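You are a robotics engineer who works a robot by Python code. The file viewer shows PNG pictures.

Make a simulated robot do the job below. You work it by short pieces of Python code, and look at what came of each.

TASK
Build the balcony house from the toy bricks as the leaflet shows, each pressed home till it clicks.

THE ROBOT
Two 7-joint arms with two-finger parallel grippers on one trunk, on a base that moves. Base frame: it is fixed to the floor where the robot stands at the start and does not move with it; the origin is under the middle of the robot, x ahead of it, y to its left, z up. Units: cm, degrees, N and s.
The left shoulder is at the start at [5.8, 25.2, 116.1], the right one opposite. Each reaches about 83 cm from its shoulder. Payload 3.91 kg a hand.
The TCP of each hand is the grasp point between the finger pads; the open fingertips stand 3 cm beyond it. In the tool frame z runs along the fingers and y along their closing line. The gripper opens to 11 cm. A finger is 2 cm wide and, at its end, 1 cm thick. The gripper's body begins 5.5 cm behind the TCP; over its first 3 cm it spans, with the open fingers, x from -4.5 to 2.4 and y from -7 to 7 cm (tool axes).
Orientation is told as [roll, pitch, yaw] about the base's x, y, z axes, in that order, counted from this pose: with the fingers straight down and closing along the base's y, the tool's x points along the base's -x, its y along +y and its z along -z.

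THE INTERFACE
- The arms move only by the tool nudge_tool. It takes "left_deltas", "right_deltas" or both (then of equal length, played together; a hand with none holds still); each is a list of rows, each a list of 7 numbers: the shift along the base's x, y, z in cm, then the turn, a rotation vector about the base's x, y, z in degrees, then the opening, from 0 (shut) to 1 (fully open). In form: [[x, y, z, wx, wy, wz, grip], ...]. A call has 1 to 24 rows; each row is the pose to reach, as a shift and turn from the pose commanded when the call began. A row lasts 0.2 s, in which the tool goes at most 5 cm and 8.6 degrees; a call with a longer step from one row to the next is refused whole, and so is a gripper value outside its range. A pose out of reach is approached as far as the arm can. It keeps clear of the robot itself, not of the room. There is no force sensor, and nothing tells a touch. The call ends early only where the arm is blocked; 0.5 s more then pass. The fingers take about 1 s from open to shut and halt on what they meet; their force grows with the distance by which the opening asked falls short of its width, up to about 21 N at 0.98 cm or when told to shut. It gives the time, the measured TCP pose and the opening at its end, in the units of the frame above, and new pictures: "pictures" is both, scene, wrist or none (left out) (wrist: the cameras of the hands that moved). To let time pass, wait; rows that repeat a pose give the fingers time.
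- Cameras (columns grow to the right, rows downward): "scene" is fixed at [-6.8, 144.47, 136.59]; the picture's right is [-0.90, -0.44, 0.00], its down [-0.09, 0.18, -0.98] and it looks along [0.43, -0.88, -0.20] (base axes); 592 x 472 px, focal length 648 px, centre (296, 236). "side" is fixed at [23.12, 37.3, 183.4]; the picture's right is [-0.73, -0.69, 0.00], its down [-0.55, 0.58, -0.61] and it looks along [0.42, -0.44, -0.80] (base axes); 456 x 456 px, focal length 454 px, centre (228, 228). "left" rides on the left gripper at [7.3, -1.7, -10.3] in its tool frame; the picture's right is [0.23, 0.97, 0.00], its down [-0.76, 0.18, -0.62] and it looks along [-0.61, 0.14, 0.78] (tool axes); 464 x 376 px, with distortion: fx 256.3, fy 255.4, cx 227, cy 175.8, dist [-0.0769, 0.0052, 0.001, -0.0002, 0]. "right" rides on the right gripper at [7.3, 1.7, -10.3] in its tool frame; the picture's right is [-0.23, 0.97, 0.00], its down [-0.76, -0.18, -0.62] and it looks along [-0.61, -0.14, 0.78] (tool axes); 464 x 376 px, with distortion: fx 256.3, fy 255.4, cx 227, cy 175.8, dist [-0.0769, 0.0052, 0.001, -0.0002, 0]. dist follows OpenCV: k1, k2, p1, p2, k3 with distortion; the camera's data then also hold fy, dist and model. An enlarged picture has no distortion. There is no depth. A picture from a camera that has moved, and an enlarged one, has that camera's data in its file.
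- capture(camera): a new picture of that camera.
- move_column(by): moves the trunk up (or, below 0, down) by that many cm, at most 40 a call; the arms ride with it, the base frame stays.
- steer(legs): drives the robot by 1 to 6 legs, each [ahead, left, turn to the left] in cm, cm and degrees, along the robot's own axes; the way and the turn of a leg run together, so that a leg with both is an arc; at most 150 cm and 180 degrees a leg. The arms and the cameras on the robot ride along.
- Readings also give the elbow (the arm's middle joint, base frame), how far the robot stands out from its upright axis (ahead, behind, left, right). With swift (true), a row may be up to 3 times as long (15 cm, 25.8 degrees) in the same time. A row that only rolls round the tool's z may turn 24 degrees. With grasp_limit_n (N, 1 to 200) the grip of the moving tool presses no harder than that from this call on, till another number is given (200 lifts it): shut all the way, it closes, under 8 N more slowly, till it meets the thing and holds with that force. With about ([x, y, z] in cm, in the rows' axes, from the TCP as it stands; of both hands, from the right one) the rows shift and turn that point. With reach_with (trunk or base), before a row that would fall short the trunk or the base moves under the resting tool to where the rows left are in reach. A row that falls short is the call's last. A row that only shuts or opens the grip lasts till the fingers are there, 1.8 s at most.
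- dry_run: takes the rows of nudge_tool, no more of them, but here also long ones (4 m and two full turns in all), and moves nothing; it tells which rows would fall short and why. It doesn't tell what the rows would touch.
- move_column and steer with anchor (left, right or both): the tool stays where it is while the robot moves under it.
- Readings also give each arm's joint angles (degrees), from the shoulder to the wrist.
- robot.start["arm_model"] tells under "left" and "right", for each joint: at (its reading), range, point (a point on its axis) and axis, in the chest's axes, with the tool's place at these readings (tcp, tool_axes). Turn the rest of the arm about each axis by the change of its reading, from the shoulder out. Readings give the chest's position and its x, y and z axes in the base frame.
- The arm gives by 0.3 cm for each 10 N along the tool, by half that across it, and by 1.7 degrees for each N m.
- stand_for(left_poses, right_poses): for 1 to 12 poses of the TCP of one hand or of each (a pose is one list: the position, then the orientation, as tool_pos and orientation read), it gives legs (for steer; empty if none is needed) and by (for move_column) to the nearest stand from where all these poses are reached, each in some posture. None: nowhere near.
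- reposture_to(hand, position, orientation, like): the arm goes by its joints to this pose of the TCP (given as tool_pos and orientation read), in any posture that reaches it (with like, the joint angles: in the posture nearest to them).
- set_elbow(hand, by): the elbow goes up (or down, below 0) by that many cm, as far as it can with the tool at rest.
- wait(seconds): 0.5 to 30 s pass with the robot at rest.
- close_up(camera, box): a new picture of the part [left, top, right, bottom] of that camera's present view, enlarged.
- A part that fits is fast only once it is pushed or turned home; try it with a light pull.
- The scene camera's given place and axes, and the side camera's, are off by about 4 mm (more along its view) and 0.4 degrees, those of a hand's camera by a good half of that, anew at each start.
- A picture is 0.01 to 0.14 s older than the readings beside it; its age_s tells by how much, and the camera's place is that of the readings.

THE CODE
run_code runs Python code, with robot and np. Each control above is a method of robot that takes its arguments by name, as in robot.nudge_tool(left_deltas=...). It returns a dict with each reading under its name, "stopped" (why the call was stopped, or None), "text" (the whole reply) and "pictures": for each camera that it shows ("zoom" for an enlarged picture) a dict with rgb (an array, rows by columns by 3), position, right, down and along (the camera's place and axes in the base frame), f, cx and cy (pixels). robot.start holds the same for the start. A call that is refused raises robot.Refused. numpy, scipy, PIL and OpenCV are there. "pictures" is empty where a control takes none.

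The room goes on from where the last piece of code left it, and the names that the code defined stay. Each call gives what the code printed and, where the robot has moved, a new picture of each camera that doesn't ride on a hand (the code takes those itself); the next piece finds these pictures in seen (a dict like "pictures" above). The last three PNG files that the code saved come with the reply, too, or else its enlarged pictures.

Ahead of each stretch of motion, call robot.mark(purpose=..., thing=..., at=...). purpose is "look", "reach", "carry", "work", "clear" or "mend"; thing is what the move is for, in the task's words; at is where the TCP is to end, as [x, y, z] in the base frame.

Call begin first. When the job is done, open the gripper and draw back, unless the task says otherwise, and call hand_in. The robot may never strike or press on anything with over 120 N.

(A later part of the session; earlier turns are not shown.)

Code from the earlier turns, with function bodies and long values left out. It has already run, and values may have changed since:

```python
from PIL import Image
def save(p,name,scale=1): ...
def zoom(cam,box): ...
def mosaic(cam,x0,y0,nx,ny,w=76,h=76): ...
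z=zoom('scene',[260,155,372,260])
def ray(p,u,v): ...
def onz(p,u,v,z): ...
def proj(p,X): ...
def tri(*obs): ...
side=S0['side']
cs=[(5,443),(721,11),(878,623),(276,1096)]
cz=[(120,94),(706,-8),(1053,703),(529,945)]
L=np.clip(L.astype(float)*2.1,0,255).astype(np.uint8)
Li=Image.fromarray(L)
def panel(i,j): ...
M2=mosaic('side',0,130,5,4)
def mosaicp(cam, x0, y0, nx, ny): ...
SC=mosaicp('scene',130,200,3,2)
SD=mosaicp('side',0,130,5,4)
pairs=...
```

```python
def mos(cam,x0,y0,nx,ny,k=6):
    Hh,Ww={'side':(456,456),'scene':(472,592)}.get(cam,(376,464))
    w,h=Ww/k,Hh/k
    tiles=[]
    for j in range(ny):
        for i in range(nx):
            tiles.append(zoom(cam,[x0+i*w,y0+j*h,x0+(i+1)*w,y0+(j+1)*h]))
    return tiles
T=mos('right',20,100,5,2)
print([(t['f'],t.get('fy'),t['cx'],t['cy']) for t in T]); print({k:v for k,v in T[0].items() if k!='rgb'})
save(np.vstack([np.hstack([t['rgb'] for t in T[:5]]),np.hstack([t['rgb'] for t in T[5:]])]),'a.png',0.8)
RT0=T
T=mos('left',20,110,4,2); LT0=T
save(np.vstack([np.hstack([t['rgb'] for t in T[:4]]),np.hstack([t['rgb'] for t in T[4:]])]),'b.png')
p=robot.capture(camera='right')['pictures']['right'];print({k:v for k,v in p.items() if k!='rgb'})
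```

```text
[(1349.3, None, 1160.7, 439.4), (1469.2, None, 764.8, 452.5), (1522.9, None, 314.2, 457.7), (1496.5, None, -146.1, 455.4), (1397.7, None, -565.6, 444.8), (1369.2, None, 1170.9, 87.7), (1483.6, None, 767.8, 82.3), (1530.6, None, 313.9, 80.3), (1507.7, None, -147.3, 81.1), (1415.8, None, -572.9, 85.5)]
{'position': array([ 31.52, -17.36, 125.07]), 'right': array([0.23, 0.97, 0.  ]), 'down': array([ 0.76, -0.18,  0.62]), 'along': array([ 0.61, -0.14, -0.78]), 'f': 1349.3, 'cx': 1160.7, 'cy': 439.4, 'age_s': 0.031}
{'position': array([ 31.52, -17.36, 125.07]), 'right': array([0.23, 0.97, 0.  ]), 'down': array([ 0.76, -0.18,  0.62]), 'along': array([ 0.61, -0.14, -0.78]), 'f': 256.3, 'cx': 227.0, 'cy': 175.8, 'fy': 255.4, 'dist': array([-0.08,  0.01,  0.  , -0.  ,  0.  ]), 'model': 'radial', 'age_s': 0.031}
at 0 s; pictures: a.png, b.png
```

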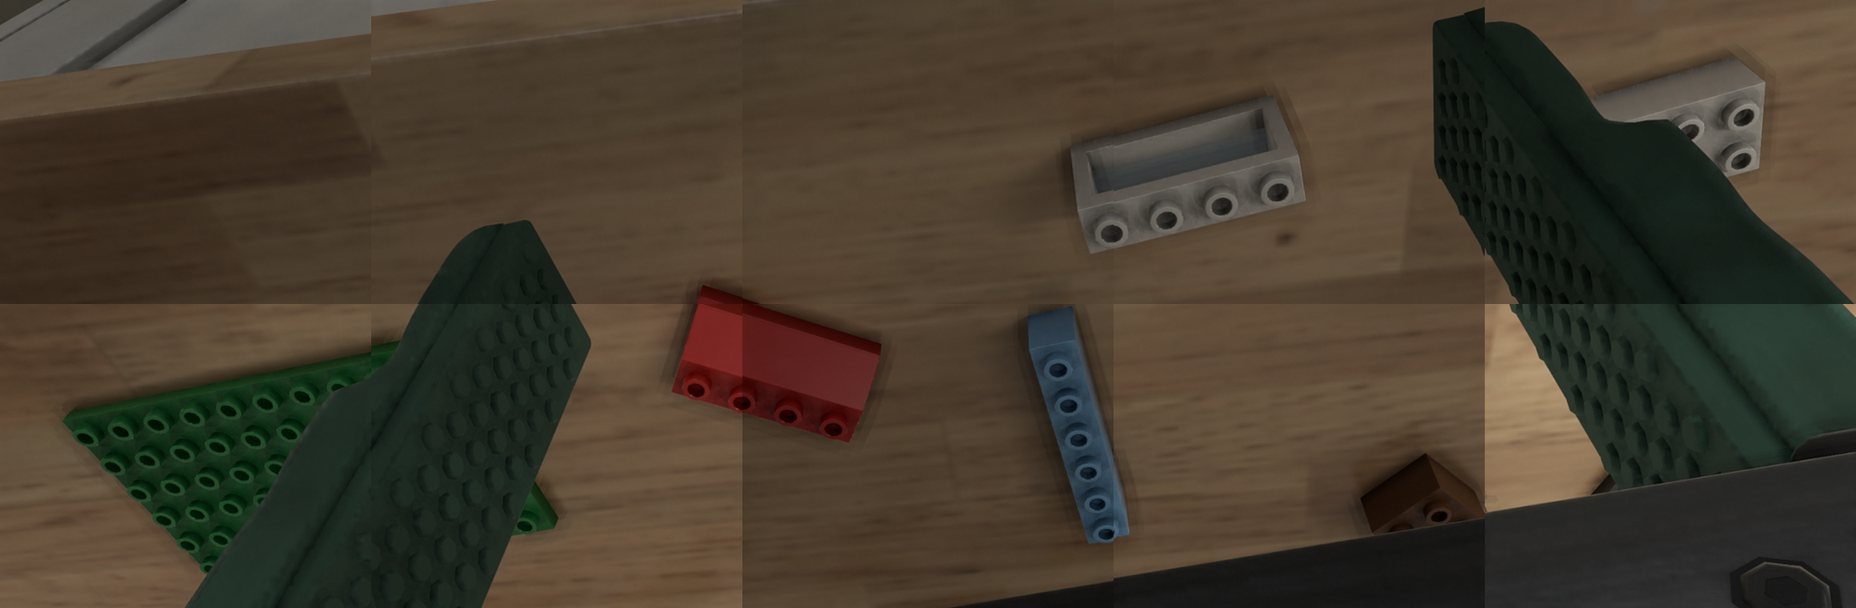

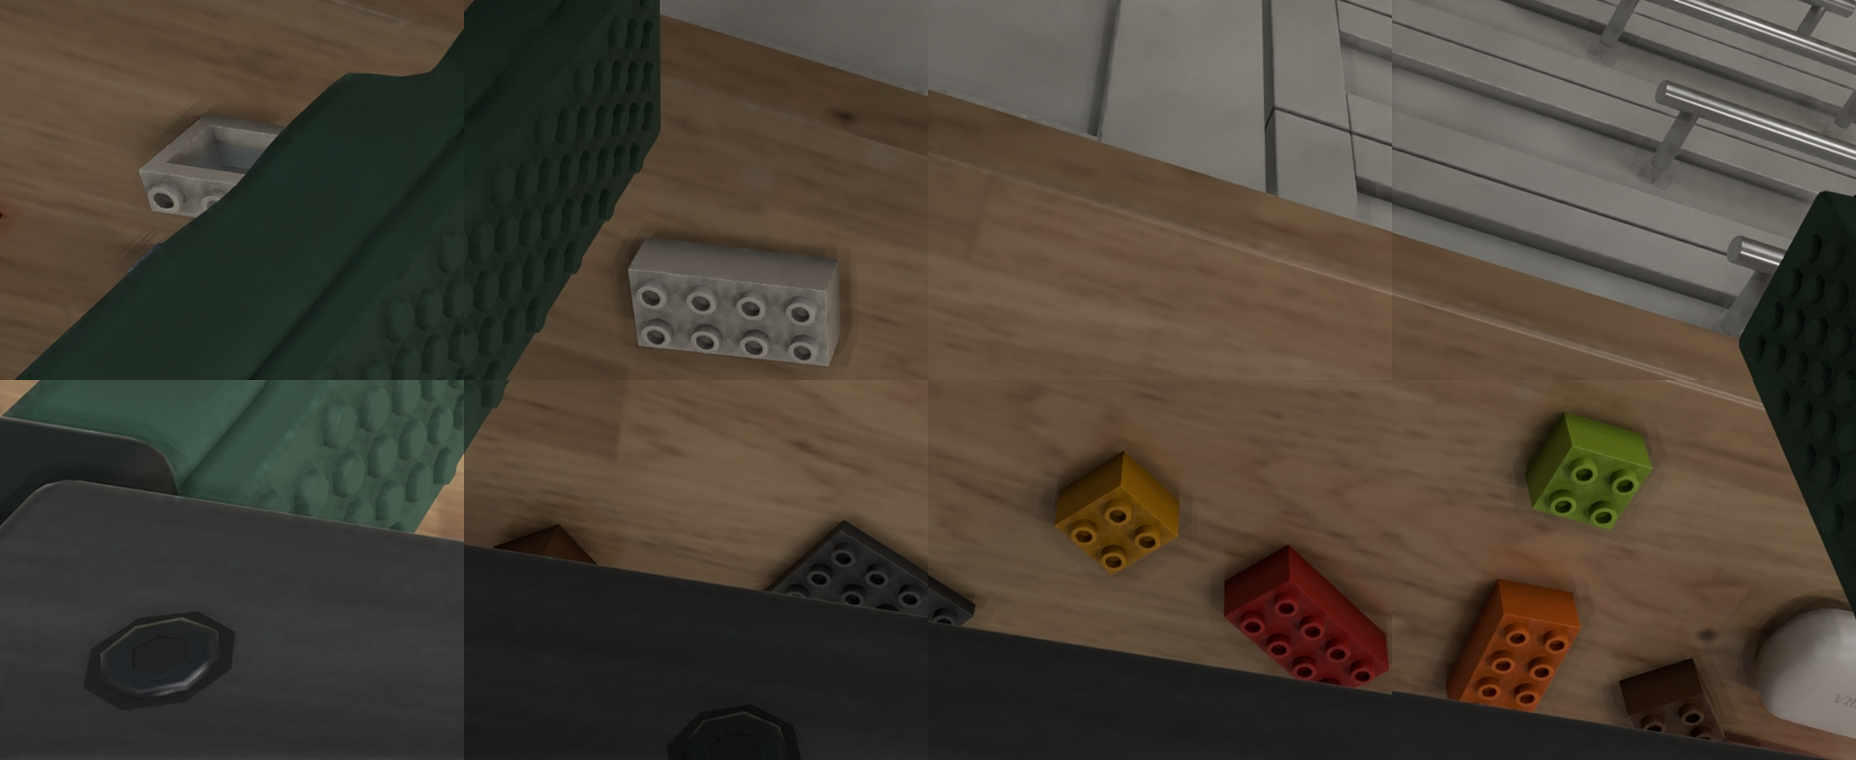

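```python
lib=r'''
import numpy as np, cv2
from scipy.spatial.transform import Rotation as Rot
from scipy.optimize import least_squares
from scipy.ndimage import map_coordinates, gaussian_filter
D=dict(P=1.6,HB=1.92,HP=0.64,HS=0.36,RO=0.47,RI=0.28,G=0.02,LIP=0.4)
def Rz(a): return Rot.from_euler('z',a,degrees=True).as_matrix()
def Rv(v): return Rot.from_rotvec(np.array(v,float),degrees=True).as_matrix()
def T4(R,t):
    T=np.eye(4);T[:3,:3]=R;T[:3,3]=t;return T
def app(T,X): return np.asarray(X,float)@T[:3,:3].T+T[:3,3]
def dT(v): return T4(Rv(v[3:6]),v[:3])
inv=np.linalg.inv
# part frame: origin at bottom centre, x along nx (long), slope falls toward -y
def height(k,D=D): return {'plate':D['HP'],'window':2*D['HB']}.get(k[0],D['HB'])
def studs(k,D=D):
    kind,nx,ny=k;P=D['P']
    return np.array([[(i-(nx-1)/2)*P,(j-(ny-1)/2)*P,height(k,D)+D['HS']] for i in range(nx) for j in range(ny) if not(kind=='slope' and j==0)])
def samples(k,D=D,nc=20,step=0.2):
    kind,nx,ny=k;P=D['P'];H=height(k,D);a=nx*P/2-D['G'];b=ny*P/2-D['G']
    X=[];Tn=[];Ty=[]
    def seg(p,q,n,ty):
        p=np.array(p,float);q=np.array(q,float);s=(np.arange(n)+1)/(n+1)
        X.append(p+s[:,None]*(q-p));Tn.append(np.tile((q-p)/np.linalg.norm(q-p),(n,1)));Ty.append(np.full(n,ty))
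    def circ(c,r,n,ty):
        th=(np.arange(n)+.5)*2*np.pi/n
        X.append(np.stack([c[0]+r*np.cos(th),c[1]+r*np.sin(th),np.full(n,c[2])],1));Tn.append(np.stack([-np.sin(th),np.cos(th),0*th],1));Ty.append(np.full(n,ty))
    n_x=int(nx*1.6/step);n_y=int(ny*1.6/step);n_z=max(2,int({'plate':.64,'window':3.84}.get(kind,1.92)/step)-1)
    if kind=='round':
        circ((0,0,H),a,48,0);circ((0,0,0),a,48,1)
    else:
        y0=0 if kind=='slope' else -b
        hf=D['LIP'] if kind=='slope' else H
        seg((-a,b,H),(a,b,H),n_x,0);seg((-a,y0,H),(a,y0,H),n_x,0)
        seg((-a,b,0),(a,b,0),n_x,1);seg((-a,-b,0),(a,-b,0),n_x,1)
        for s in(-a,a):
            seg((s,y0,H),(s,b,H),n_y//(2 if kind=='slope' else 1),0);seg((s,-b,0),(s,b,0),n_y,1)
            seg((s,b,0),(s,b,H),n_z,2)
            if kind!='slope': seg((s,-b,0),(s,-b,H),n_z,2)
            else: seg((s,0,H),(s,-b,hf),n_y//2,5)
        if kind=='slope': seg((-a,-b,hf),(a,-b,hf),n_x,5)
    for c in studs(k,D):
        circ(c,D['RO'],nc,3);circ(c,D['RI'],nc,4)
    return np.vstack(X),np.vstack(Tn),np.concatenate(Ty)
def box_hit(O,Dd,lo,hi,planes=()):
    with np.errstate(divide='ignore',invalid='ignore'):
        t1=(np.array(lo)-O)/Dd;t2=(np.array(hi)-O)/Dd
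        tn=np.nanmax(np.minimum(t1,t2),1);tf=np.nanmin(np.maximum(t1,t2),1)
        for n,c in planes:
            dn=Dd@n;t=(c-O@n)/dn
            tn=np.where(dn<0,np.maximum(tn,t),tn);tf=np.where(dn>0,np.minimum(tf,t),tf)
    return (tf>np.maximum(tn,0))&(tn<1)
def cyl_hit(O,Dd,c,r,z0,z1):
    o=O[:,:2]-np.array(c[:2]);d=Dd[:,:2];A=(d*d).sum(1)+1e-12;B=(o*d).sum(1);Cc=(o*o).sum(1)-r*r
    disc=B*B-A*Cc;s=np.sqrt(np.maximum(disc,0));ta=(-B-s)/A;tb=(-B+s)/A
    u1=(z0-O[:,2])/Dd[:,2];u2=(z1-O[:,2])/Dd[:,2]
    tn=np.maximum(ta,np.minimum(u1,u2));tf=np.minimum(tb,np.maximum(u1,u2))
    return (disc>0)&(tf>np.maximum(tn,0))&(tn<1)
def occl(k,T,Xw,cam,m):
    Ti=inv(T);O=app(Ti,Xw);Dd=app(Ti,cam)-O
    kind,nx,ny=k;H=height(k);a=nx*D['P']/2-D['G']+m;b=ny*D['P']/2-D['G']+m
    near=box_hit(O,Dd,(-a-.3,-b-.3,-.1),(a+.3,b+.3,H+.6))
    out=np.zeros(len(O),bool)
    if not near.any(): return out
    O=O[near];Dd=Dd[near]
    if kind=='round': h=cyl_hit(O,Dd,(0,0),a,-m,H+m)
    elif kind=='slope':
        n=np.array([0,-(H-D['LIP']),b]);n/=np.linalg.norm(n)
        h=box_hit(O,Dd,(-a,-b,-m),(a,b,H+m),[(n,n[2]*H+m)])
    else: h=box_hit(O,Dd,(-a,-b,-m),(a,b,H+m))
    for c in studs(k): h|=cyl_hit(O,Dd,c,D['RO']+(m if m>0 else .03),H,c[2]-.02)
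    out[near]=h;return out
def camT(p):
    R=np.stack([p['right'],p['down'],p['along']],1);U,_,V=np.linalg.svd(R);return T4(U@V,p['position'])
def pj(p,Tc,X):
    Y=(np.atleast_2d(X)-Tc[:3,3])@Tc[:3,:3]
    return np.stack([Y[:,0]/Y[:,2]*p['f']+p['cx']-.5,Y[:,1]/Y[:,2]*p['f']+p['cy']-.5],1)
def grads(p,s=0.9):
    if 'gx' not in p:
        im=np.sqrt(p['rgb'].astype(np.float32)+6)*16
        im=cv2.GaussianBlur(im,(0,0),s)
        p['gx']=cv2.Sobel(im,cv2.CV_32F,1,0,ksize=3)/8;p['gy']=cv2.Sobel(im,cv2.CV_32F,0,1,ksize=3)/8
    return p['gx'],p['gy']
def gsamp(p,U,N):
    gx,gy=grads(p);sh=U.shape[:-1]
    mx=U[...,0].astype(np.float32).reshape(sh[0],-1);my=U[...,1].astype(np.float32).reshape(sh[0],-1)
    a=cv2.remap(gx,mx,my,cv2.INTER_LINEAR).reshape(sh+(3,));b=cv2.remap(gy,mx,my,cv2.INTER_LINEAR).reshape(sh+(3,))
    return np.linalg.norm(a*N[...,0:1]+b*N[...,1:2],axis=-1)
def visible(p,Tc,k,T,others=(),extra=None):
    X,Tn,Ty=samples(k);Xw=app(T,X);cam=Tc[:3,3]
    U=pj(p,Tc,Xw);h,w=p['rgb'].shape[:2]
    ok=(U[:,0]>4)&(U[:,0]<w-5)&(U[:,1]>4)&(U[:,1]<h-5)&((Xw-cam)@Tc[:3,2]>1)
    idx=np.where(ok)[0]
    if len(idx)==0: return idx,None,None
    bad=occl(k,T,Xw[idx],cam,-0.02)
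    for k2,T2 in others: bad|=occl(k2,T2,Xw[idx],cam,0.05)
    if extra is not None: bad|=extra(Xw[idx],cam,U[idx])
    idx=idx[~bad]
    if len(idx)==0: return idx,None,None
    t=pj(p,Tc,Xw[idx]+.01*Tn[idx]@T[:3,:3].T)-U[idx];t/=np.linalg.norm(t,axis=1,keepdims=True)
    return idx,U[idx],np.stack([-t[:,1],t[:,0]],1)
def shift_search(p,U,N,R,st=1.0):
    s=np.arange(-R,R+1e-6,st);sx,sy=np.meshgrid(s,s);S=np.stack([sx.ravel(),sy.ravel()],1)
    if len(U)>300: 
        i=np.linspace(0,len(U)-1,300).astype(int);U=U[i];N=N[i]
    g=np.sqrt(gsamp(p,U[:,None]+S[None],N[:,None])).mean(0)
    return S[np.argmax(g)],g.max()
def edge_search(p,U,N,R):
    s=np.arange(-R,R+1e-6,.25)
    g=gsamp(p,U[:,None]+s[None,:,None]*N[:,None],N[:,None])
    pk=np.zeros_like(g,bool);pk[:,1:-1]=(g[:,1:-1]>=g[:,:-2])&(g[:,1:-1]>g[:,2:])
    sc=np.where(pk,g*np.exp(-.5*(s/(R*.7))**2),0);j=sc.argmax(1);r=np.arange(len(U))
    # centroid about the peak
    w=np.clip(g-.75*g[r,j][:,None],0,None)*(np.abs(s[None]-s[j][:,None])<=1.5)
    off=(w*s).sum(1)/(w.sum(1)+1e-9)
    st=np.where(sc[r,j]>0,g[r,j],0)
    return U+off[:,None]*N,np.clip((st-1.0)/3,0,1)
def overlay(p,items,gain=1.6,sc=1):
    im=np.clip(p['rgb']*gain,0,255).astype(np.uint8)
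    if sc!=1: im=cv2.resize(im,None,fx=sc,fy=sc,interpolation=cv2.INTER_CUBIC)
    for U,col in items:
        if U is None: continue
        for u in U: cv2.circle(im,(int(round(((u[0]+.5)*sc-.5)*8)),int(round(((u[1]+.5)*sc-.5)*8))),6,col,-1,cv2.LINE_AA,3)
    return im
'''
open('lib.py','w').write(lib);exec(lib)
B22=('brick',2,2);B42=('brick',4,2)
# two studs in the side mosaic (c.png px), with their stud indices (i,j)
init={
'base':(('plate',10,6),[((1589,272),(0,5)),((1733,143),(9,5))]),
'brownA':(B22,[((1065,551),(0,0)),((1096,555),(1,0))]),
'brownB':(B22,[((349,1255),(0,0)),((389,1257),(1,0))]),
'whiteA':(B42,[((1191,857),(0,0)),((1253,782),(3,0))]),
'whiteB':(B42,[((467,704),(0,0)),((567,705),(3,0))]),
'orangeA':(B42,[((770,434),(0,0)),((789,365),(3,0))]),
'orangeB':(B42,[((497,1103),(0,0)),((565,1182),(3,0))]),
'greyA':(('plate',6,3),[((387,491),(0,0)),((507,555),(5,0))]),
'greyB':(('plate',6,3),[((273,1082),(0,0)),((461,1029),(5,0))]),
'blue':(('brick',6,1),[((1285,439),(0,0)),((1408,521),(5,0))]),
'yelA':(B22,[((883,945),(0,0)),((918,940),(1,0))]),
'yelB':(B22,[((360,836),(0,0)),((392,815),(1,0))]),
'yelC':(B22,[((873,77),(0,0)),((898,82),(1,0))]),
'window':(('window',4,1),[((1417,665),(0,0)),((1474,601),(3,0))]),
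'black':(('plate',6,4),[((978,742),(0,0)),((942,607),(5,0))]),
'slopeA':(('slope',4,2),[((1491,425),(0,1)),((1579,409),(3,1))]),
'slopeB':(('slope',4,2),[((767,208),(0,1)),((686,198),(3,1))]),
'red':(B42,[((643,1019),(0,0)),((753,1003),(3,0))]),
'round':(('round',2,2),[((555,835),(0,0)),((585,847),(1,0))]),
'lime':(B22,[((708,1313),(0,0)),((741,1287),(1,0))]),
}
ZT=92.0
K={};PT={}
for n,(k,ob) in init.items():
    K[n]=k;zz=ZT+height(k)+D['HS']
    W_=[onz(SD,u[0]/.8,u[1]/.8,zz) for u,_ in ob];Lc=[np.array([(i-(k[1]-1)/2)*1.6,(j-(k[2]-1)/2)*1.6,0]) for _,(i,j) in ob]
    d=W_[1]-W_[0];yaw=np.degrees(np.arctan2(d[1],d[0]))
    c=(W_[0]+W_[1])/2-Rz(yaw)@((Lc[0]+Lc[1])/2);c[2]=ZT
    PT[n]=T4(Rz(yaw),c);print(n,c,round(yaw,1),round(np.linalg.norm(d)/np.linalg.norm(Lc[1]-Lc[0]),3))
def yawof(T): return float(np.degrees(np.arctan2(T[1,0],T[0,0])))
# local fits in the side view
def fit_planar(p,Tc,k,T,others=(),Rs=(5,3,2,2),extra=None):
    for R in Rs:
        idx,U,N=visible(p,Tc,k,T,others,extra);Q,w=edge_search(p,U,N,R);X=samples(k)[0][idx]
        f=lambda v:(((pj(p,Tc,app(T@T4(Rz(v[2]),[v[0],v[1],0]),X))-Q)*N).sum(1))*w
        v=least_squares(f,np.zeros(3),loss='cauchy',f_scale=R/3).x;T=T@T4(Rz(v[2]),[v[0],v[1],0])
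    return T
for n in PT: PT[n]=fit_planar(SD,camT(SD),K[n],PT[n])
save(overlay(SD,[(visible(SD,camT(SD),K[n],PT[n])[1],(0,255,255)) for n in PT])[:1750],'a.png',0.85)
```

```text
base [ 55.79 -48.88  92.  ] -90.5 0.988
brownA [67.1  -8.35 92.  ] -145.5 0.98
brownB [64.12 36.47 92.  ] -139.4 1.019
whiteA [52.46 -1.31 92.  ] -84.3 1.013
whiteB [80.56 16.48 92.  ] -137.2 0.991
orangeA [85.64 -3.49 92.  ] -53.8 0.983
orangeB [62.59 28.9  92.  ] 178.5 0.987
greyA [92.51 11.04 92.  ] -167.0 0.996
greyB [72.75 31.29 92.  ] -119.2 1.002
blue [ 59.96 -20.35  92.  ] -178.1 0.991
yelA [58.57 12.46 92.  ] -127.7 0.968
yelB [80.33 25.36 92.  ] -95.9 1.029
yelC [ 99.18 -25.31  92.  ] -152.5 0.983
window [ 49.9  -15.31  92.  ] -86.8 0.988
black [67.89  2.91 92.  ] -31.8 0.996
slopeA [ 54.7  -29.89  92.  ] -123.8 1.012
slopeB [ 98.38 -12.09  92.  ] 33.9 0.986
red [62.6  20.67 92.  ] -127.7 0.985
round [72.76 19.1  92.  ] -159.3 0.984
lime [52.66 28.26 92.  ] -96.8 0.985
at 0 s; pictures: a.png
```

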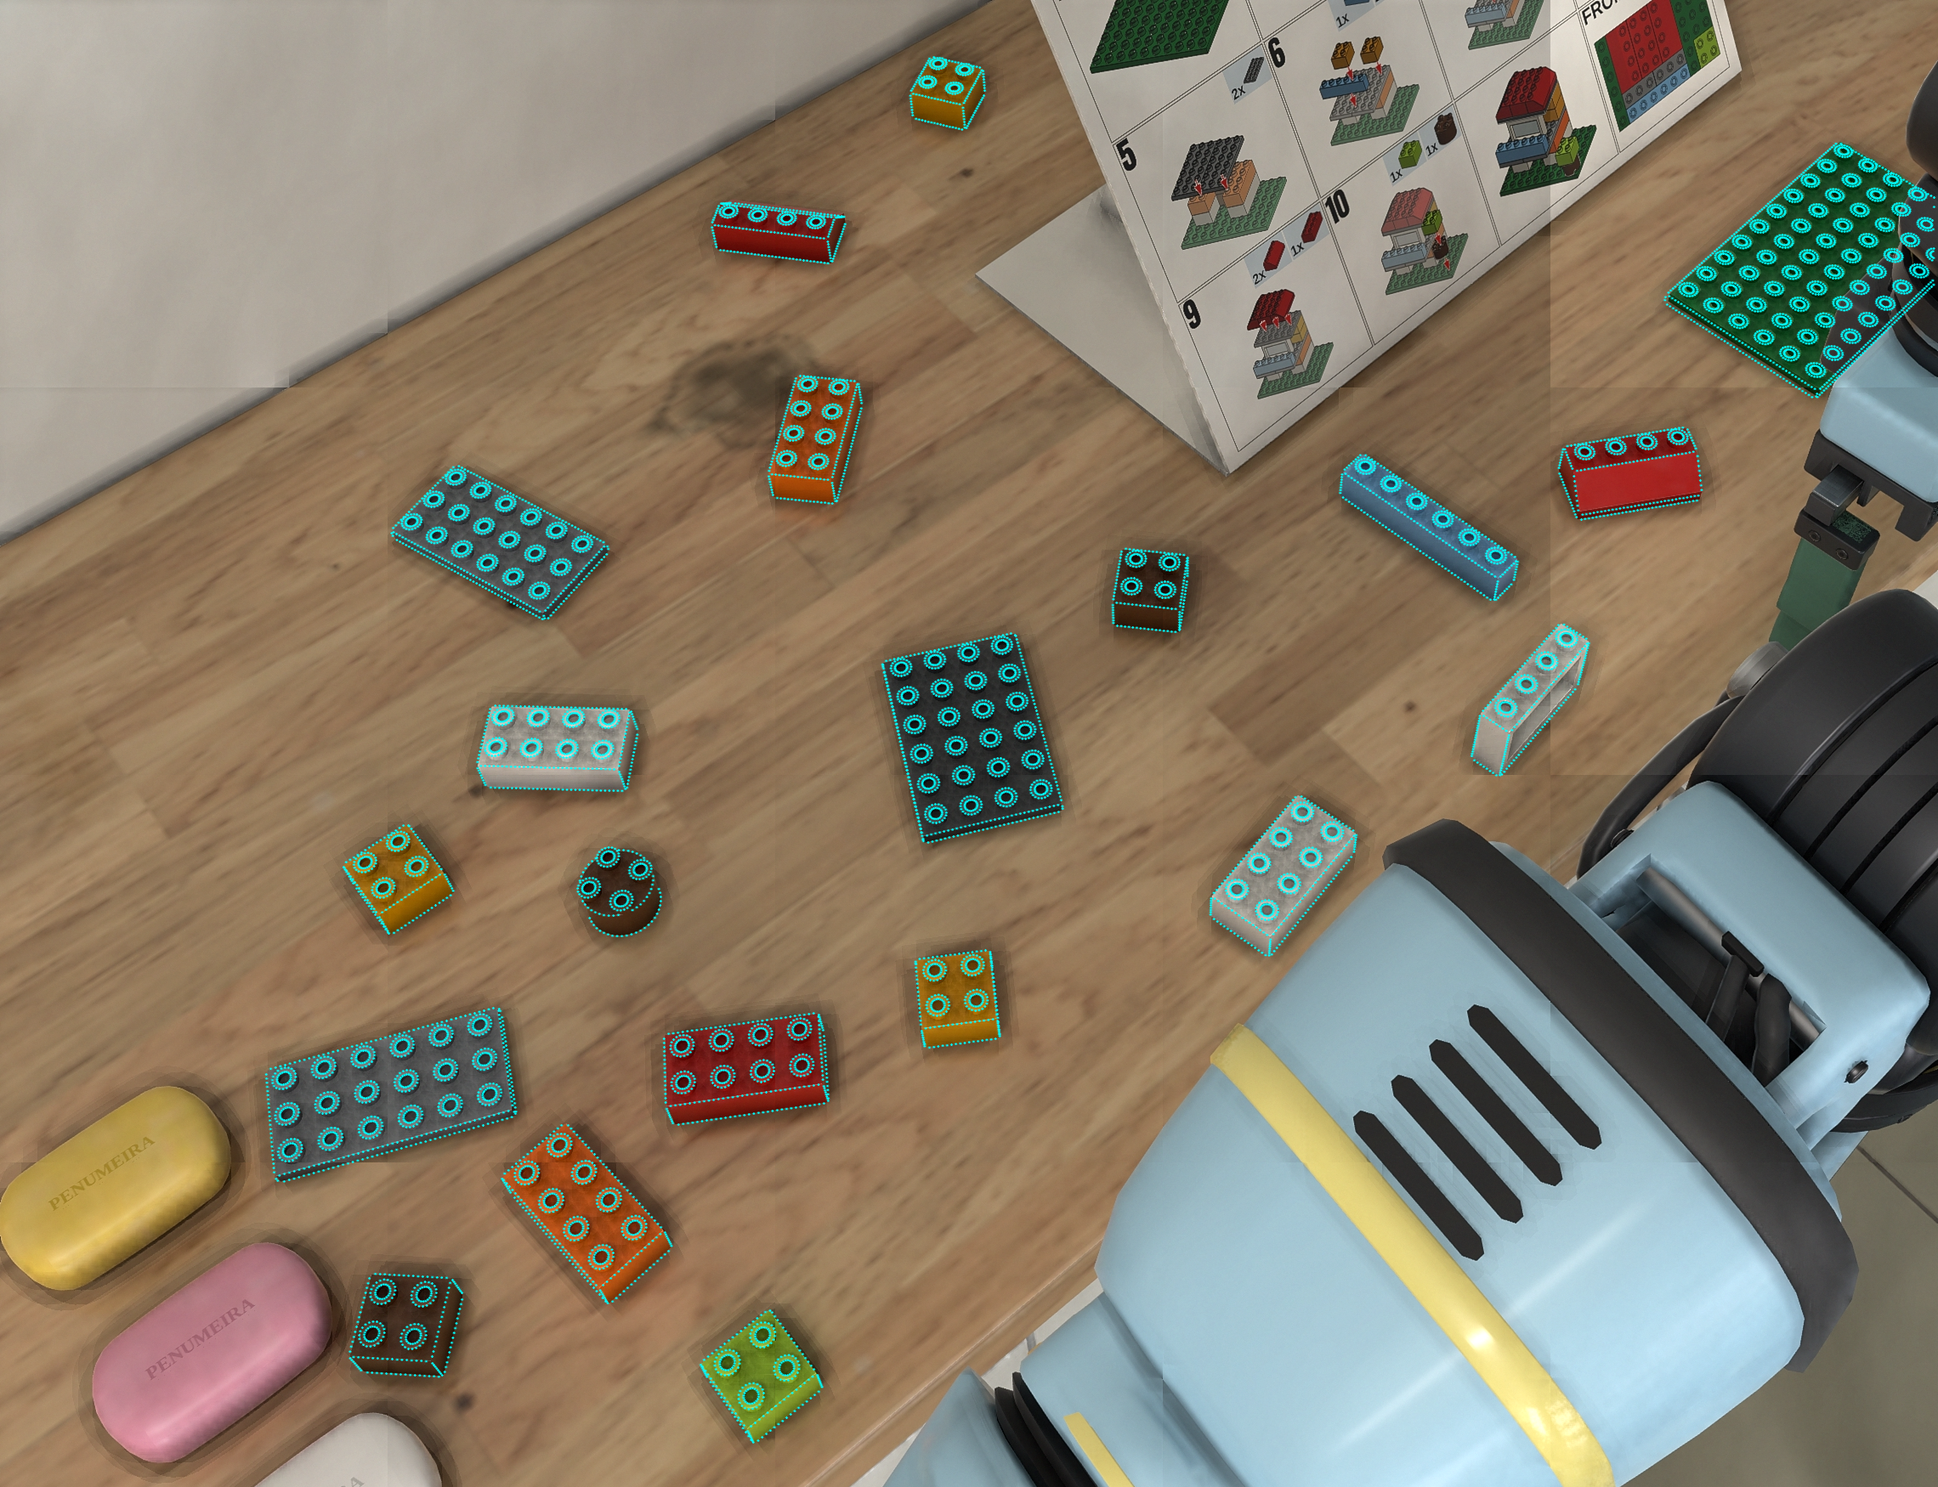

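```python
CC={c:np.zeros(6) for c in('side','scene','left','right')}
SZ={'side':(456,456),'scene':(472,592),'left':(376,464),'right':(376,464)}
def cap(cam): return robot.capture(camera=cam)['pictures'][cam]
def shot(cam,X,k=6,base=None):
    base=base or cap(cam);u=proj(base,X)[0];h,w=SZ[cam];bw,bh=w/k,h/k
    x0=np.clip(u[0]-bw/2,0,w-bw);y0=np.clip(u[1]-bh/2,0,h-bh)
    p=zoom(cam,[x0,y0,x0+bw,y0+bh]);p['cam']=cam;return p
def cT(p): return camT(p)@dT(CC[p['cam']])
def measure(p,k,T,others=(),R0=25,extra=None,Rs=(4,3,2,2),Tc=None,free=6):
    Tc=cT(p) if Tc is None else Tc
    idx,U,N=visible(p,Tc,k,T,others,extra)
    if len(idx)<20: return None
    if R0>0:
        s,_=shift_search(p,U,N,R0,1.5)
        dist=(T[:3,3]-Tc[:3,3])@Tc[:3,2]
        T=T.copy();T[:3,3]+=(Tc[:3,0]*s[0]+Tc[:3,1]*s[1])*dist/p['f']
    for R in Rs:
        idx,U,N=visible(p,Tc,k,T,others,extra)
        if len(idx)<20: return None
        Q,w=edge_search(p,U,N,R);X=samples(k)[0][idx]
        f=lambda v:np.r_[(((pj(p,Tc,app(T@dT(v),X))-Q)*N).sum(1))*w,v[:3]/.5,v[3:5]/.5,v[5]/3]
        v=least_squares(f,np.zeros(6),loss='cauchy',f_scale=R/3).x;T=T@dT(v)
    res=((pj(p,Tc,app(T,X))-Q)*N).sum(1)
    return dict(p=p,idx=idx,Q=Q,N=N,w=w,T=T,U=pj(p,Tc,app(T,X)),inl=float(np.mean((np.abs(res)<1)&(w>.3))))
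OBS=[]
def others_of(n): return [(K[m],PT[m]) for m in PT if m!=n]
ims=[]
for cam,names in [('side',[n for n in PT]),('scene',[n for n in PT if n not in('brownB','greyB')]),('left',['whiteA','yelA','lime','red','orangeB']),('right',['window','blue','slopeA','base'])]:
    base=cap(cam)
    for n in names:
        p=shot(cam,PT[n][:3,3]+[0,0,1],6 if not(n=='base' and cam=='right') else 4,base)
        m=measure(p,K[n],PT[n],others_of(n),R0={'side':5,'scene':40}.get(cam,36))
        m['n']=n;m['stop']=cam+'0';OBS.append(m);print(cam,n,round(m['inl'],2),m['T'][:3,3]-PT[n][:3,3])
        if cam in('left','right'): ims.append(overlay(p,[(m['U'],(0,255,255))]))
save(np.vstack([np.hstack(ims[i:i+3]) for i in(0,3,6)]),'a.png')
```

```text
side base 0.72 [ 0.16 -0.73 -0.56]
side brownA 0.95 [ 0.57 -0.56 -1.15]
side brownB 0.89 [ 0.54 -0.03 -1.22]
side whiteA 0.93 [ 0.3  -0.39 -0.87]
side whiteB 0.92 [ 0.59 -0.21 -0.92]
side orangeA 0.97 [ 0.39 -0.27 -0.57]
side orangeB 0.98 [ 0.46 -0.13 -1.04]
side greyA 0.97 [ 0.31 -0.12 -0.41]
side greyB 0.97 [ 0.33 -0.04 -0.6 ]
side blue 0.9 [ 0.32 -0.48 -0.76]
side yelA 0.98 [ 0.47 -0.34 -1.2 ]
side yelB 0.88 [ 0.62 -0.15 -0.97]
side yelC 0.92 [ 0.85 -0.72 -1.03]
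side window 0.89 [ 0.3  -0.58 -0.93]
side black 0.96 [ 0.41 -0.32 -0.82]
side slopeA 0.9 [ 0.21 -0.46 -0.64]
side slopeB 0.91 [ 0.81 -0.49 -1.08]
side red 0.93 [ 0.58 -0.21 -1.29]
side round 0.93 [ 0.61 -0.23 -1.09]
side lime 0.96 [ 0.38 -0.13 -1.16]
scene base 0.72 [-1.38  0.03  0.86]
scene brownA 0.78 [-0.67 -0.71  0.43]
scene whiteA 0.84 [-0.8  -0.33  0.38]
scene whiteB 0.85 [-0.25 -0.92  0.26]
scene orangeA 0.79 [-0.02 -1.63  0.27]
scene orangeB 0.76 [-0.68 -0.07  0.32]
scene greyA 0.74 [-0.81 -0.26  0.63]
scene blue 0.87 [-1.83  1.9   1.11]
scene yelA 0.83 [-0.7  -0.29  0.33]
scene yelB 0.69 [-0.62 -0.25  0.42]
scene yelC 0.7 [-0.75 -0.88  0.74]
scene window 0.74 [-1.58  1.62  0.95]
scene black 0.79 [-0.87 -0.12  0.53]
scene slopeA 0.77 [-1.39  0.66  0.83]
scene slopeB 0.72 [-0.48 -1.09  0.54]
scene red 0.77 [-0.56 -0.37  0.28]
scene round 0.77 [-0.64 -0.3   0.39]
scene lime 0.68 [-0.8   0.17  0.32]
left whiteA 0.93 [ 0.33 -0.22 -0.7 ]
left yelA 0.9 [ 0.5  -0.09 -0.77]
left lime 0.92 [ 0.42  0.07 -0.72]
left red 0.77 [ 0.53 -0.01 -0.7 ]
left orangeB 0.73 [ 0.42 -0.03 -0.56]
right window 0.79 [ 0.39 -0.69 -0.7 ]
right blue 0.97 [ 0.59 -0.68 -0.7 ]
right slopeA 0.76 [ 0.55 -0.71 -0.65]
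right base 0.43 [-1.07 -1.01 -0.55]
at 0 s; pictures: a.png
```

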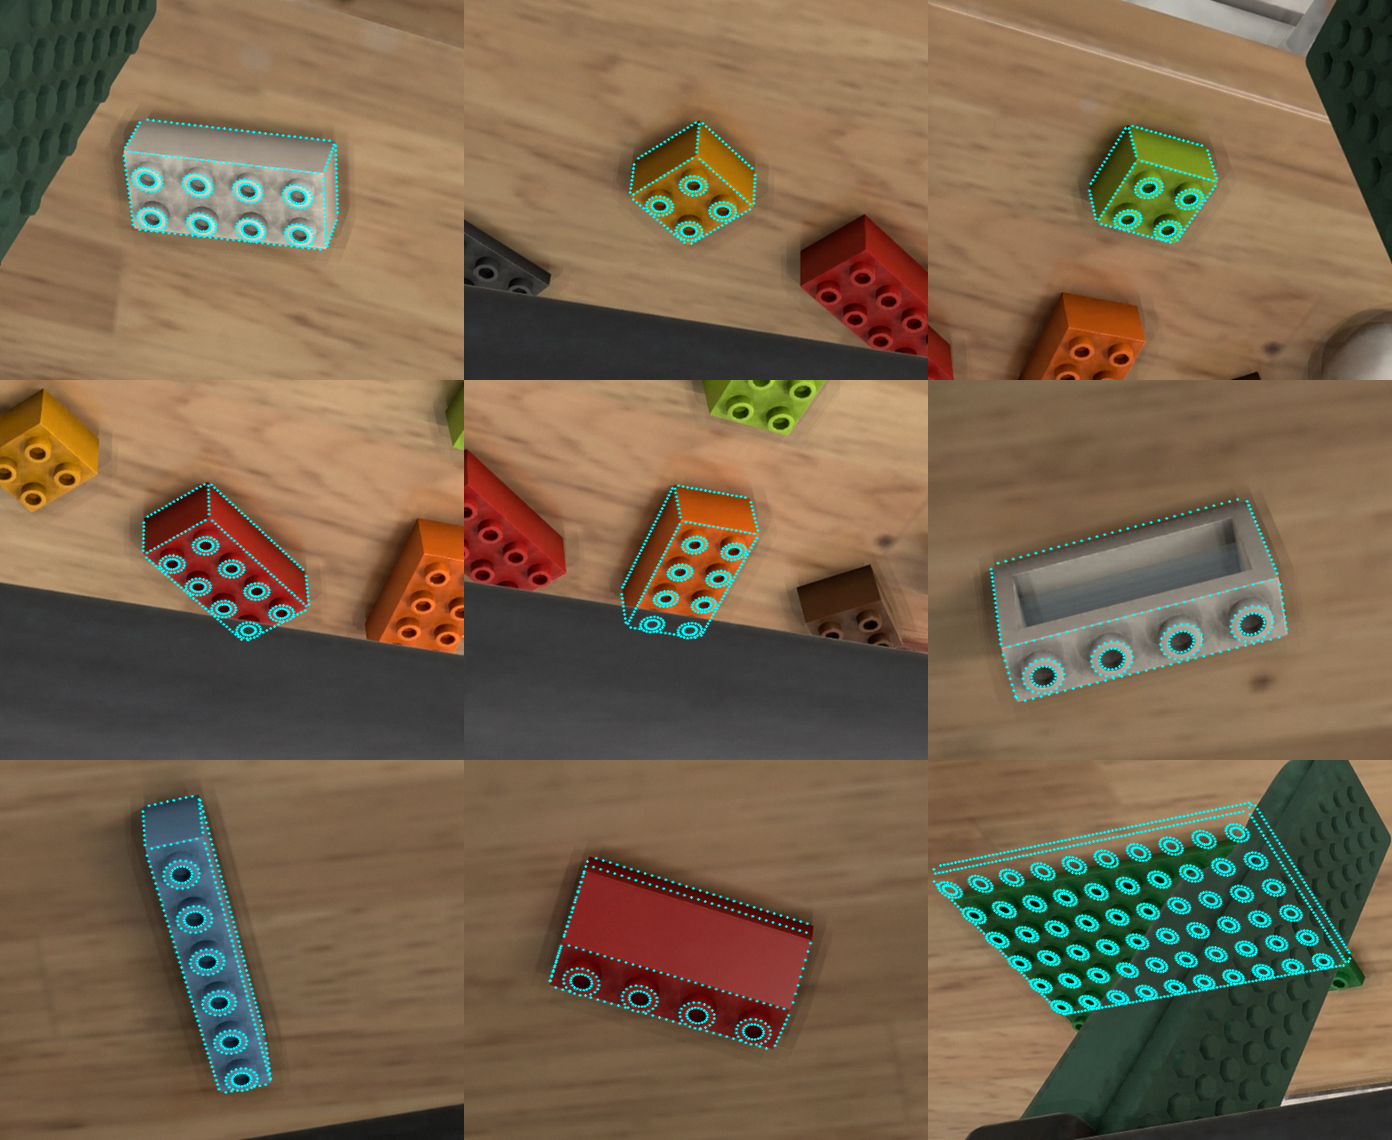

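```python
import time
OBS=[o for o in OBS if not(o['n']=='base' and o['p']['cam']=='right')]
POSE={n:np.array([PT[n][0,3],PT[n][1,3],yawof(PT[n])]) for n in PT}   # parts resting on the counter
SN={}
def bundle(obs,dims=(),verbose=True,sig=(0.03,0.1)):
    global ZT
    names=sorted({o['n'] for o in obs});stops=sorted({o['stop'] for o in obs if o['p']['cam'] in('left','right')})
    cams=list(CC);ix={};x0=[];pr=[];mu=[]
    def add(key,v,s,m=None):
        ix[key]=slice(len(x0),len(x0)+len(v));x0.extend(v);pr.extend(s);mu.extend(v if m is None else m)
    for c in cams: add(c,CC[c],[.4,.4,.8,.4,.4,.4] if c in('side','scene') else [.22,.22,.4,.25,.25,.25],[0]*6)
    for s in stops: add(s,SN.get(s,np.zeros(6)),[sig[0]]*3+[sig[1]]*3,[0]*6)
    add('ZT',[ZT],[10])
    for n in names: add('p'+n,POSE[n],[10,10,30])
    for d in dims: add(d,[D[d]],[.2])
    x0=np.array(x0,float);pr=np.array(pr,float);mu=np.array(mu,float)
    for o in obs:
        if 'C0' not in o: o['C0']=camT(o['p'])
    def res1(o,x,cache):
        k=K[o['n']]
        if k not in cache:
            Dd=dict(D);Dd.update({d:x[ix[d]][0] for d in dims});cache[k]=samples(k,Dd)[0]
        v=x[ix['p'+o['n']]];T=T4(Rz(v[2]),[v[0],v[1],x[ix['ZT']][0]])
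        Tc=o['C0']@dT(x[ix[o['p']['cam']]])
        if o['stop'] in ix: Tc=Tc@TCN@dT(x[ix[o['stop']]])@inv(TCN)
        return ((pj(o['p'],Tc,app(T,cache[k][o['idx']]))-o['Q'])*o['N']).sum(1)
    x=x0.copy()
    for it,c in enumerate([30,10,4,2,1,1,.7,.7]):
        A=np.diag(1/pr**2);b=-(x-mu)/pr**2;cache={};cd={d:{} for d in dims}
        for o in obs:
            r=res1(o,x,cache);keys=[o['p']['cam'],'ZT','p'+o['n']]+([o['stop']] if o['stop'] in ix else [])
            cols=np.concatenate([np.arange(ix[q].start,ix[q].stop) for q in keys+list(dims)]);J=[]
            for j in cols:
                xx=x.copy();xx[j]+=1e-4;dk=[d for d in dims if ix[d].start==j]
                J.append((res1(o,xx,cd[dk[0]] if dk else cache)-r)/1e-4)
            J=np.array(J).T;w=o['w']**2/(1+(r/c)**2)*min(1,60/len(r))/.7**2
            A[np.ix_(cols,cols)]+=J.T@(J*w[:,None]);b[cols]-=J.T@(w*r);o['med']=float(np.median(np.abs(r[o['w']>.5])))
        x+=np.linalg.solve(A,b)
    sd=np.sqrt(np.diag(inv(A)))
    for c in cams: CC[c]=x[ix[c]].copy()
    for s in stops: SN[s]=x[ix[s]].copy()
    ZT=float(x[ix['ZT']][0])
    for n in names: POSE[n]=x[ix['p'+n]].copy()
    for d in dims: D[d]=float(x[ix[d]][0])
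    if verbose:
        for c in cams: print(c,CC[c].round(3).tolist(),sd[ix[c]])
        print('ZT',ZT,sd[ix['ZT']],{d:round(D[d],3) for d in dims})
        print('med',np.array([o['med'] for o in obs]))
    return {k:sd[v] for k,v in ix.items()}
TCN=T4(np.eye(3),[0,0,13.])
t=time.time();bundle(OBS,dims=('HB','HP','HS','RO','RI','G','LIP'));print(time.time()-t)
def upd(names=None):
    for n in (names or POSE): PT[n]=T4(Rz(POSE[n][2]),[POSE[n][0],POSE[n][1],ZT])
upd()
for i,o in enumerate(OBS):
    m=measure(o['p'],K[o['n']],PT[o['n']],others_of(o['n']),R0=0,Rs=(2,2));m['n']=o['n'];m['stop']=o['stop'];OBS[i]=m
bundle(OBS,dims=('HB','HP','HS','RO','RI','G','LIP'));upd()
for n in POSE: print(n,POSE[n])
```

```text
side [-0.041, -0.327, 0.108, -0.226, -0.044, 0.014] [0.16 0.16 0.22 0.04 0.08 0.09]
scene [-0.163, -0.397, 0.118, -0.494, -0.336, -0.203] [0.29 0.19 0.2  0.01 0.11 0.03]
left [-0.162, 0.018, 0.117, 0.092, 0.161, -0.092] [0.16 0.14 0.22 0.1  0.12 0.12]
right [0.159, -0.286, -0.108, 0.023, 0.23, 0.227] [0.15 0.15 0.23 0.11 0.13 0.12]
ZT 91.26855514993794 [0.2] {'HB': 1.907, 'HP': 0.63, 'HS': 0.408, 'RO': 0.461, 'RI': 0.289, 'G': 0.033, 'LIP': 0.29}
med [0.21 0.19 0.21 0.21 0.19 0.18 0.24 0.15 0.15 0.17 0.23 0.23 0.24 0.21 0.13 0.2  0.22 0.22 0.2  0.23 0.48 0.35 0.36 0.37 0.33 0.3  0.39 0.29 0.26 0.33 0.42
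 0.51 0.37 0.41 0.44 0.36 0.42 0.32 0.21 0.26 0.18 0.25 0.28 0.34 0.25 0.3 ]
2.957047700881958
side [-0.082, -0.338, 0.082, -0.256, -0.027, 0.008] [0.16 0.16 0.22 0.04 0.08 0.09]
scene [-0.202, -0.372, 0.055, -0.496, -0.322, -0.206] [0.29 0.19 0.2  0.01 0.11 0.03]
left [-0.155, 0.016, 0.12, 0.112, 0.192, -0.08] [0.16 0.14 0.22 0.1  0.12 0.12]
right [0.13, -0.288, -0.13, 0.072, 0.292, 0.216] [0.15 0.15 0.23 0.11 0.13 0.12]
ZT 91.2457019321977 [0.2] {'HB': 1.895, 'HP': 0.617, 'HS': 0.42, 'RO': 0.461, 'RI': 0.289, 'G': 0.03, 'LIP': 0.23}
med [0.21 0.2  0.23 0.21 0.19 0.19 0.25 0.15 0.15 0.2  0.23 0.21 0.24 0.19 0.13 0.2  0.2  0.22 0.19 0.24 0.5  0.35 0.35 0.37 0.34 0.3  0.34 0.29 0.28 0.34 0.42
 0.5  0.33 0.37 0.39 0.36 0.41 0.33 0.21 0.21 0.19 0.26 0.27 0.36 0.25 0.29]
base [ 55.93 -49.4  -90.58]
brownA [  67.42   -8.46 -143.9 ]
brownB [  64.43   36.62 -139.87]
whiteA [ 52.67  -1.46 -84.55]
whiteB [  81.01   16.48 -138.16]
orangeA [ 86.05  -3.6  -53.77]
orangeB [ 62.92  29.02 179.29]
greyA [  92.94   11.04 -167.26]
greyB [  73.14   31.43 -119.36]
blue [  60.2   -20.52 -178.58]
yelA [  58.81   12.46 -128.55]
yelB [ 80.77  25.42 -96.22]
yelC [  99.53  -25.45 -154.83]
window [ 50.11 -15.55 -86.79]
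black [ 68.15   2.82 -31.56]
slopeA [  54.91  -30.08 -125.26]
slopeB [ 98.75 -12.17  34.09]
red [  62.93   20.66 -127.81]
round [  73.15   19.16 -158.82]
lime [ 52.94  28.39 -96.08]
at 0 s; pictures: none, as the robot has not moved
```

```python
D.update(HB=1.92,HP=0.64,HS=0.40,RO=0.465,RI=0.29,G=0.025,LIP=0.3)
bundle(OBS,verbose=False);upd()
SD['cam']='side';SC['cam']='scene'
def cp(p):
    T=cT(p);q=dict(p);q.update(position=T[:3,3],right=T[:3,0],down=T[:3,1],along=T[:3,2]);return q
sd_,sc_=cp(SD),cp(SC)
print('yelD stud',onz(sc_,826,186,ZT+2.32),onz(sc_,855,184,ZT+2.32),'corner',onz(sc_,815,233,ZT))
print('wall',[onz(sd_,u/.8,v/.8,ZT) for u,v in[(0,513),(500,240),(930,2)]],[onz(sc_,u,v,ZT) for u,v in[(0,415),(860,168)]])
print('edge',[onz(sd_,u/.8,v/.8,ZT) for u,v in[(700,1440),(1020,1185)]],[onz(sc_,u,v,ZT) for u,v in[(900,800),(1700,335)]])
print('leaf base',onz(sd_,919/.8,259/.8,ZT),onz(sd_,1157/.8,446/.8,ZT),onz(sd_,1638/.8,68/.8,ZT),onz(sc_,736,320,ZT),'support',onz(sc_,840,287,ZT+.2))
zc=dict(z);zc['cam']='scene';zc=cp(zc);sdd=dict(side);sdd['cam']='side';sdd=cp(sdd)
LEAF=[tri((sdd,195+a[0]/6,40+a[1]/6),(zc,b[0]/2,b[1]/2))[0] for a,b in zip(cs,cz)];print(LEAF)
print('support top',tri((sdd,195+125/6,40+762/6),(zc,178/2,830/2)))
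# top-down map
def topmap(p,x0,x1,y0,y1,zz,s=14):
    ys=np.arange(y1,y0,-1/s);xs=np.arange(x1,x0,-1/s);Y,X=np.meshgrid(ys,xs)
    U=pj(p,cT(p),np.stack([X.ravel(),Y.ravel(),np.full(X.size,zz)],1)).reshape(X.shape+(2,)).astype(np.float32)
    im=np.clip(cv2.remap(p['rgb'],U[...,0],U[...,1],cv2.INTER_LINEAR)*1.6,0,255).astype(np.uint8)
    for x in range(int(np.ceil(x0/10))*10,int(x1),10): cv2.line(im,(0,int((x1-x)*s)),(im.shape[1],int((x1-x)*s)),(255,255,255),1);cv2.putText(im,str(x),(2,int((x1-x)*s)-3),0,.6,(255,255,0),2)
    for y in range(int(np.ceil(y0/10))*10,int(y1),10): cv2.line(im,(int((y1-y)*s),0),(int((y1-y)*s),im.shape[0]),(255,255,255),1);cv2.putText(im,str(y),(int((y1-y)*s)+2,18),0,.6,(255,255,0),2)
    return im
save(topmap(SD,38,110,-62,55,ZT+1),'a.png')
p=shot('scene',[92,-35,100],3);save(overlay(p,[],sc=2),'b.png')
```

```text
yelD stud [ 95.6  -38.65  93.46] [ 94.45 -39.86  93.46] corner [ 95.42 -37.05  91.14]
wall [array([111.  ,  28.04,  91.14]), array([107.66,  -1.88,  91.14]), array([104.42, -33.2 ,  91.14])] [array([109.4 ,  13.18,  91.14]), array([101.83, -53.97,  91.14])]
edge [array([49.49, 32.48, 91.14]), array([47.4 , 16.47, 91.14])] [array([50.4 , 37.68, 91.14]), array([ 45.43, -36.59,  91.14])]
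leaf base [ 89.03 -17.48  91.14] [ 69.99 -16.87  91.14] [ 68.31 -58.99  91.14] [ 89.06 -17.65  91.14] support [ 87.53 -25.57  91.34]
[array([ 84.92, -17.26, 117.59]), array([ 82.99, -59.07, 117.72]), array([ 68.12, -58.61,  91.65]), array([ 69.95, -16.71,  91.48])]
support top (array([ 88.4 , -26.68,  91.26]), [0.2, 0.2])
at 0 s; pictures: a.png, b.png
```

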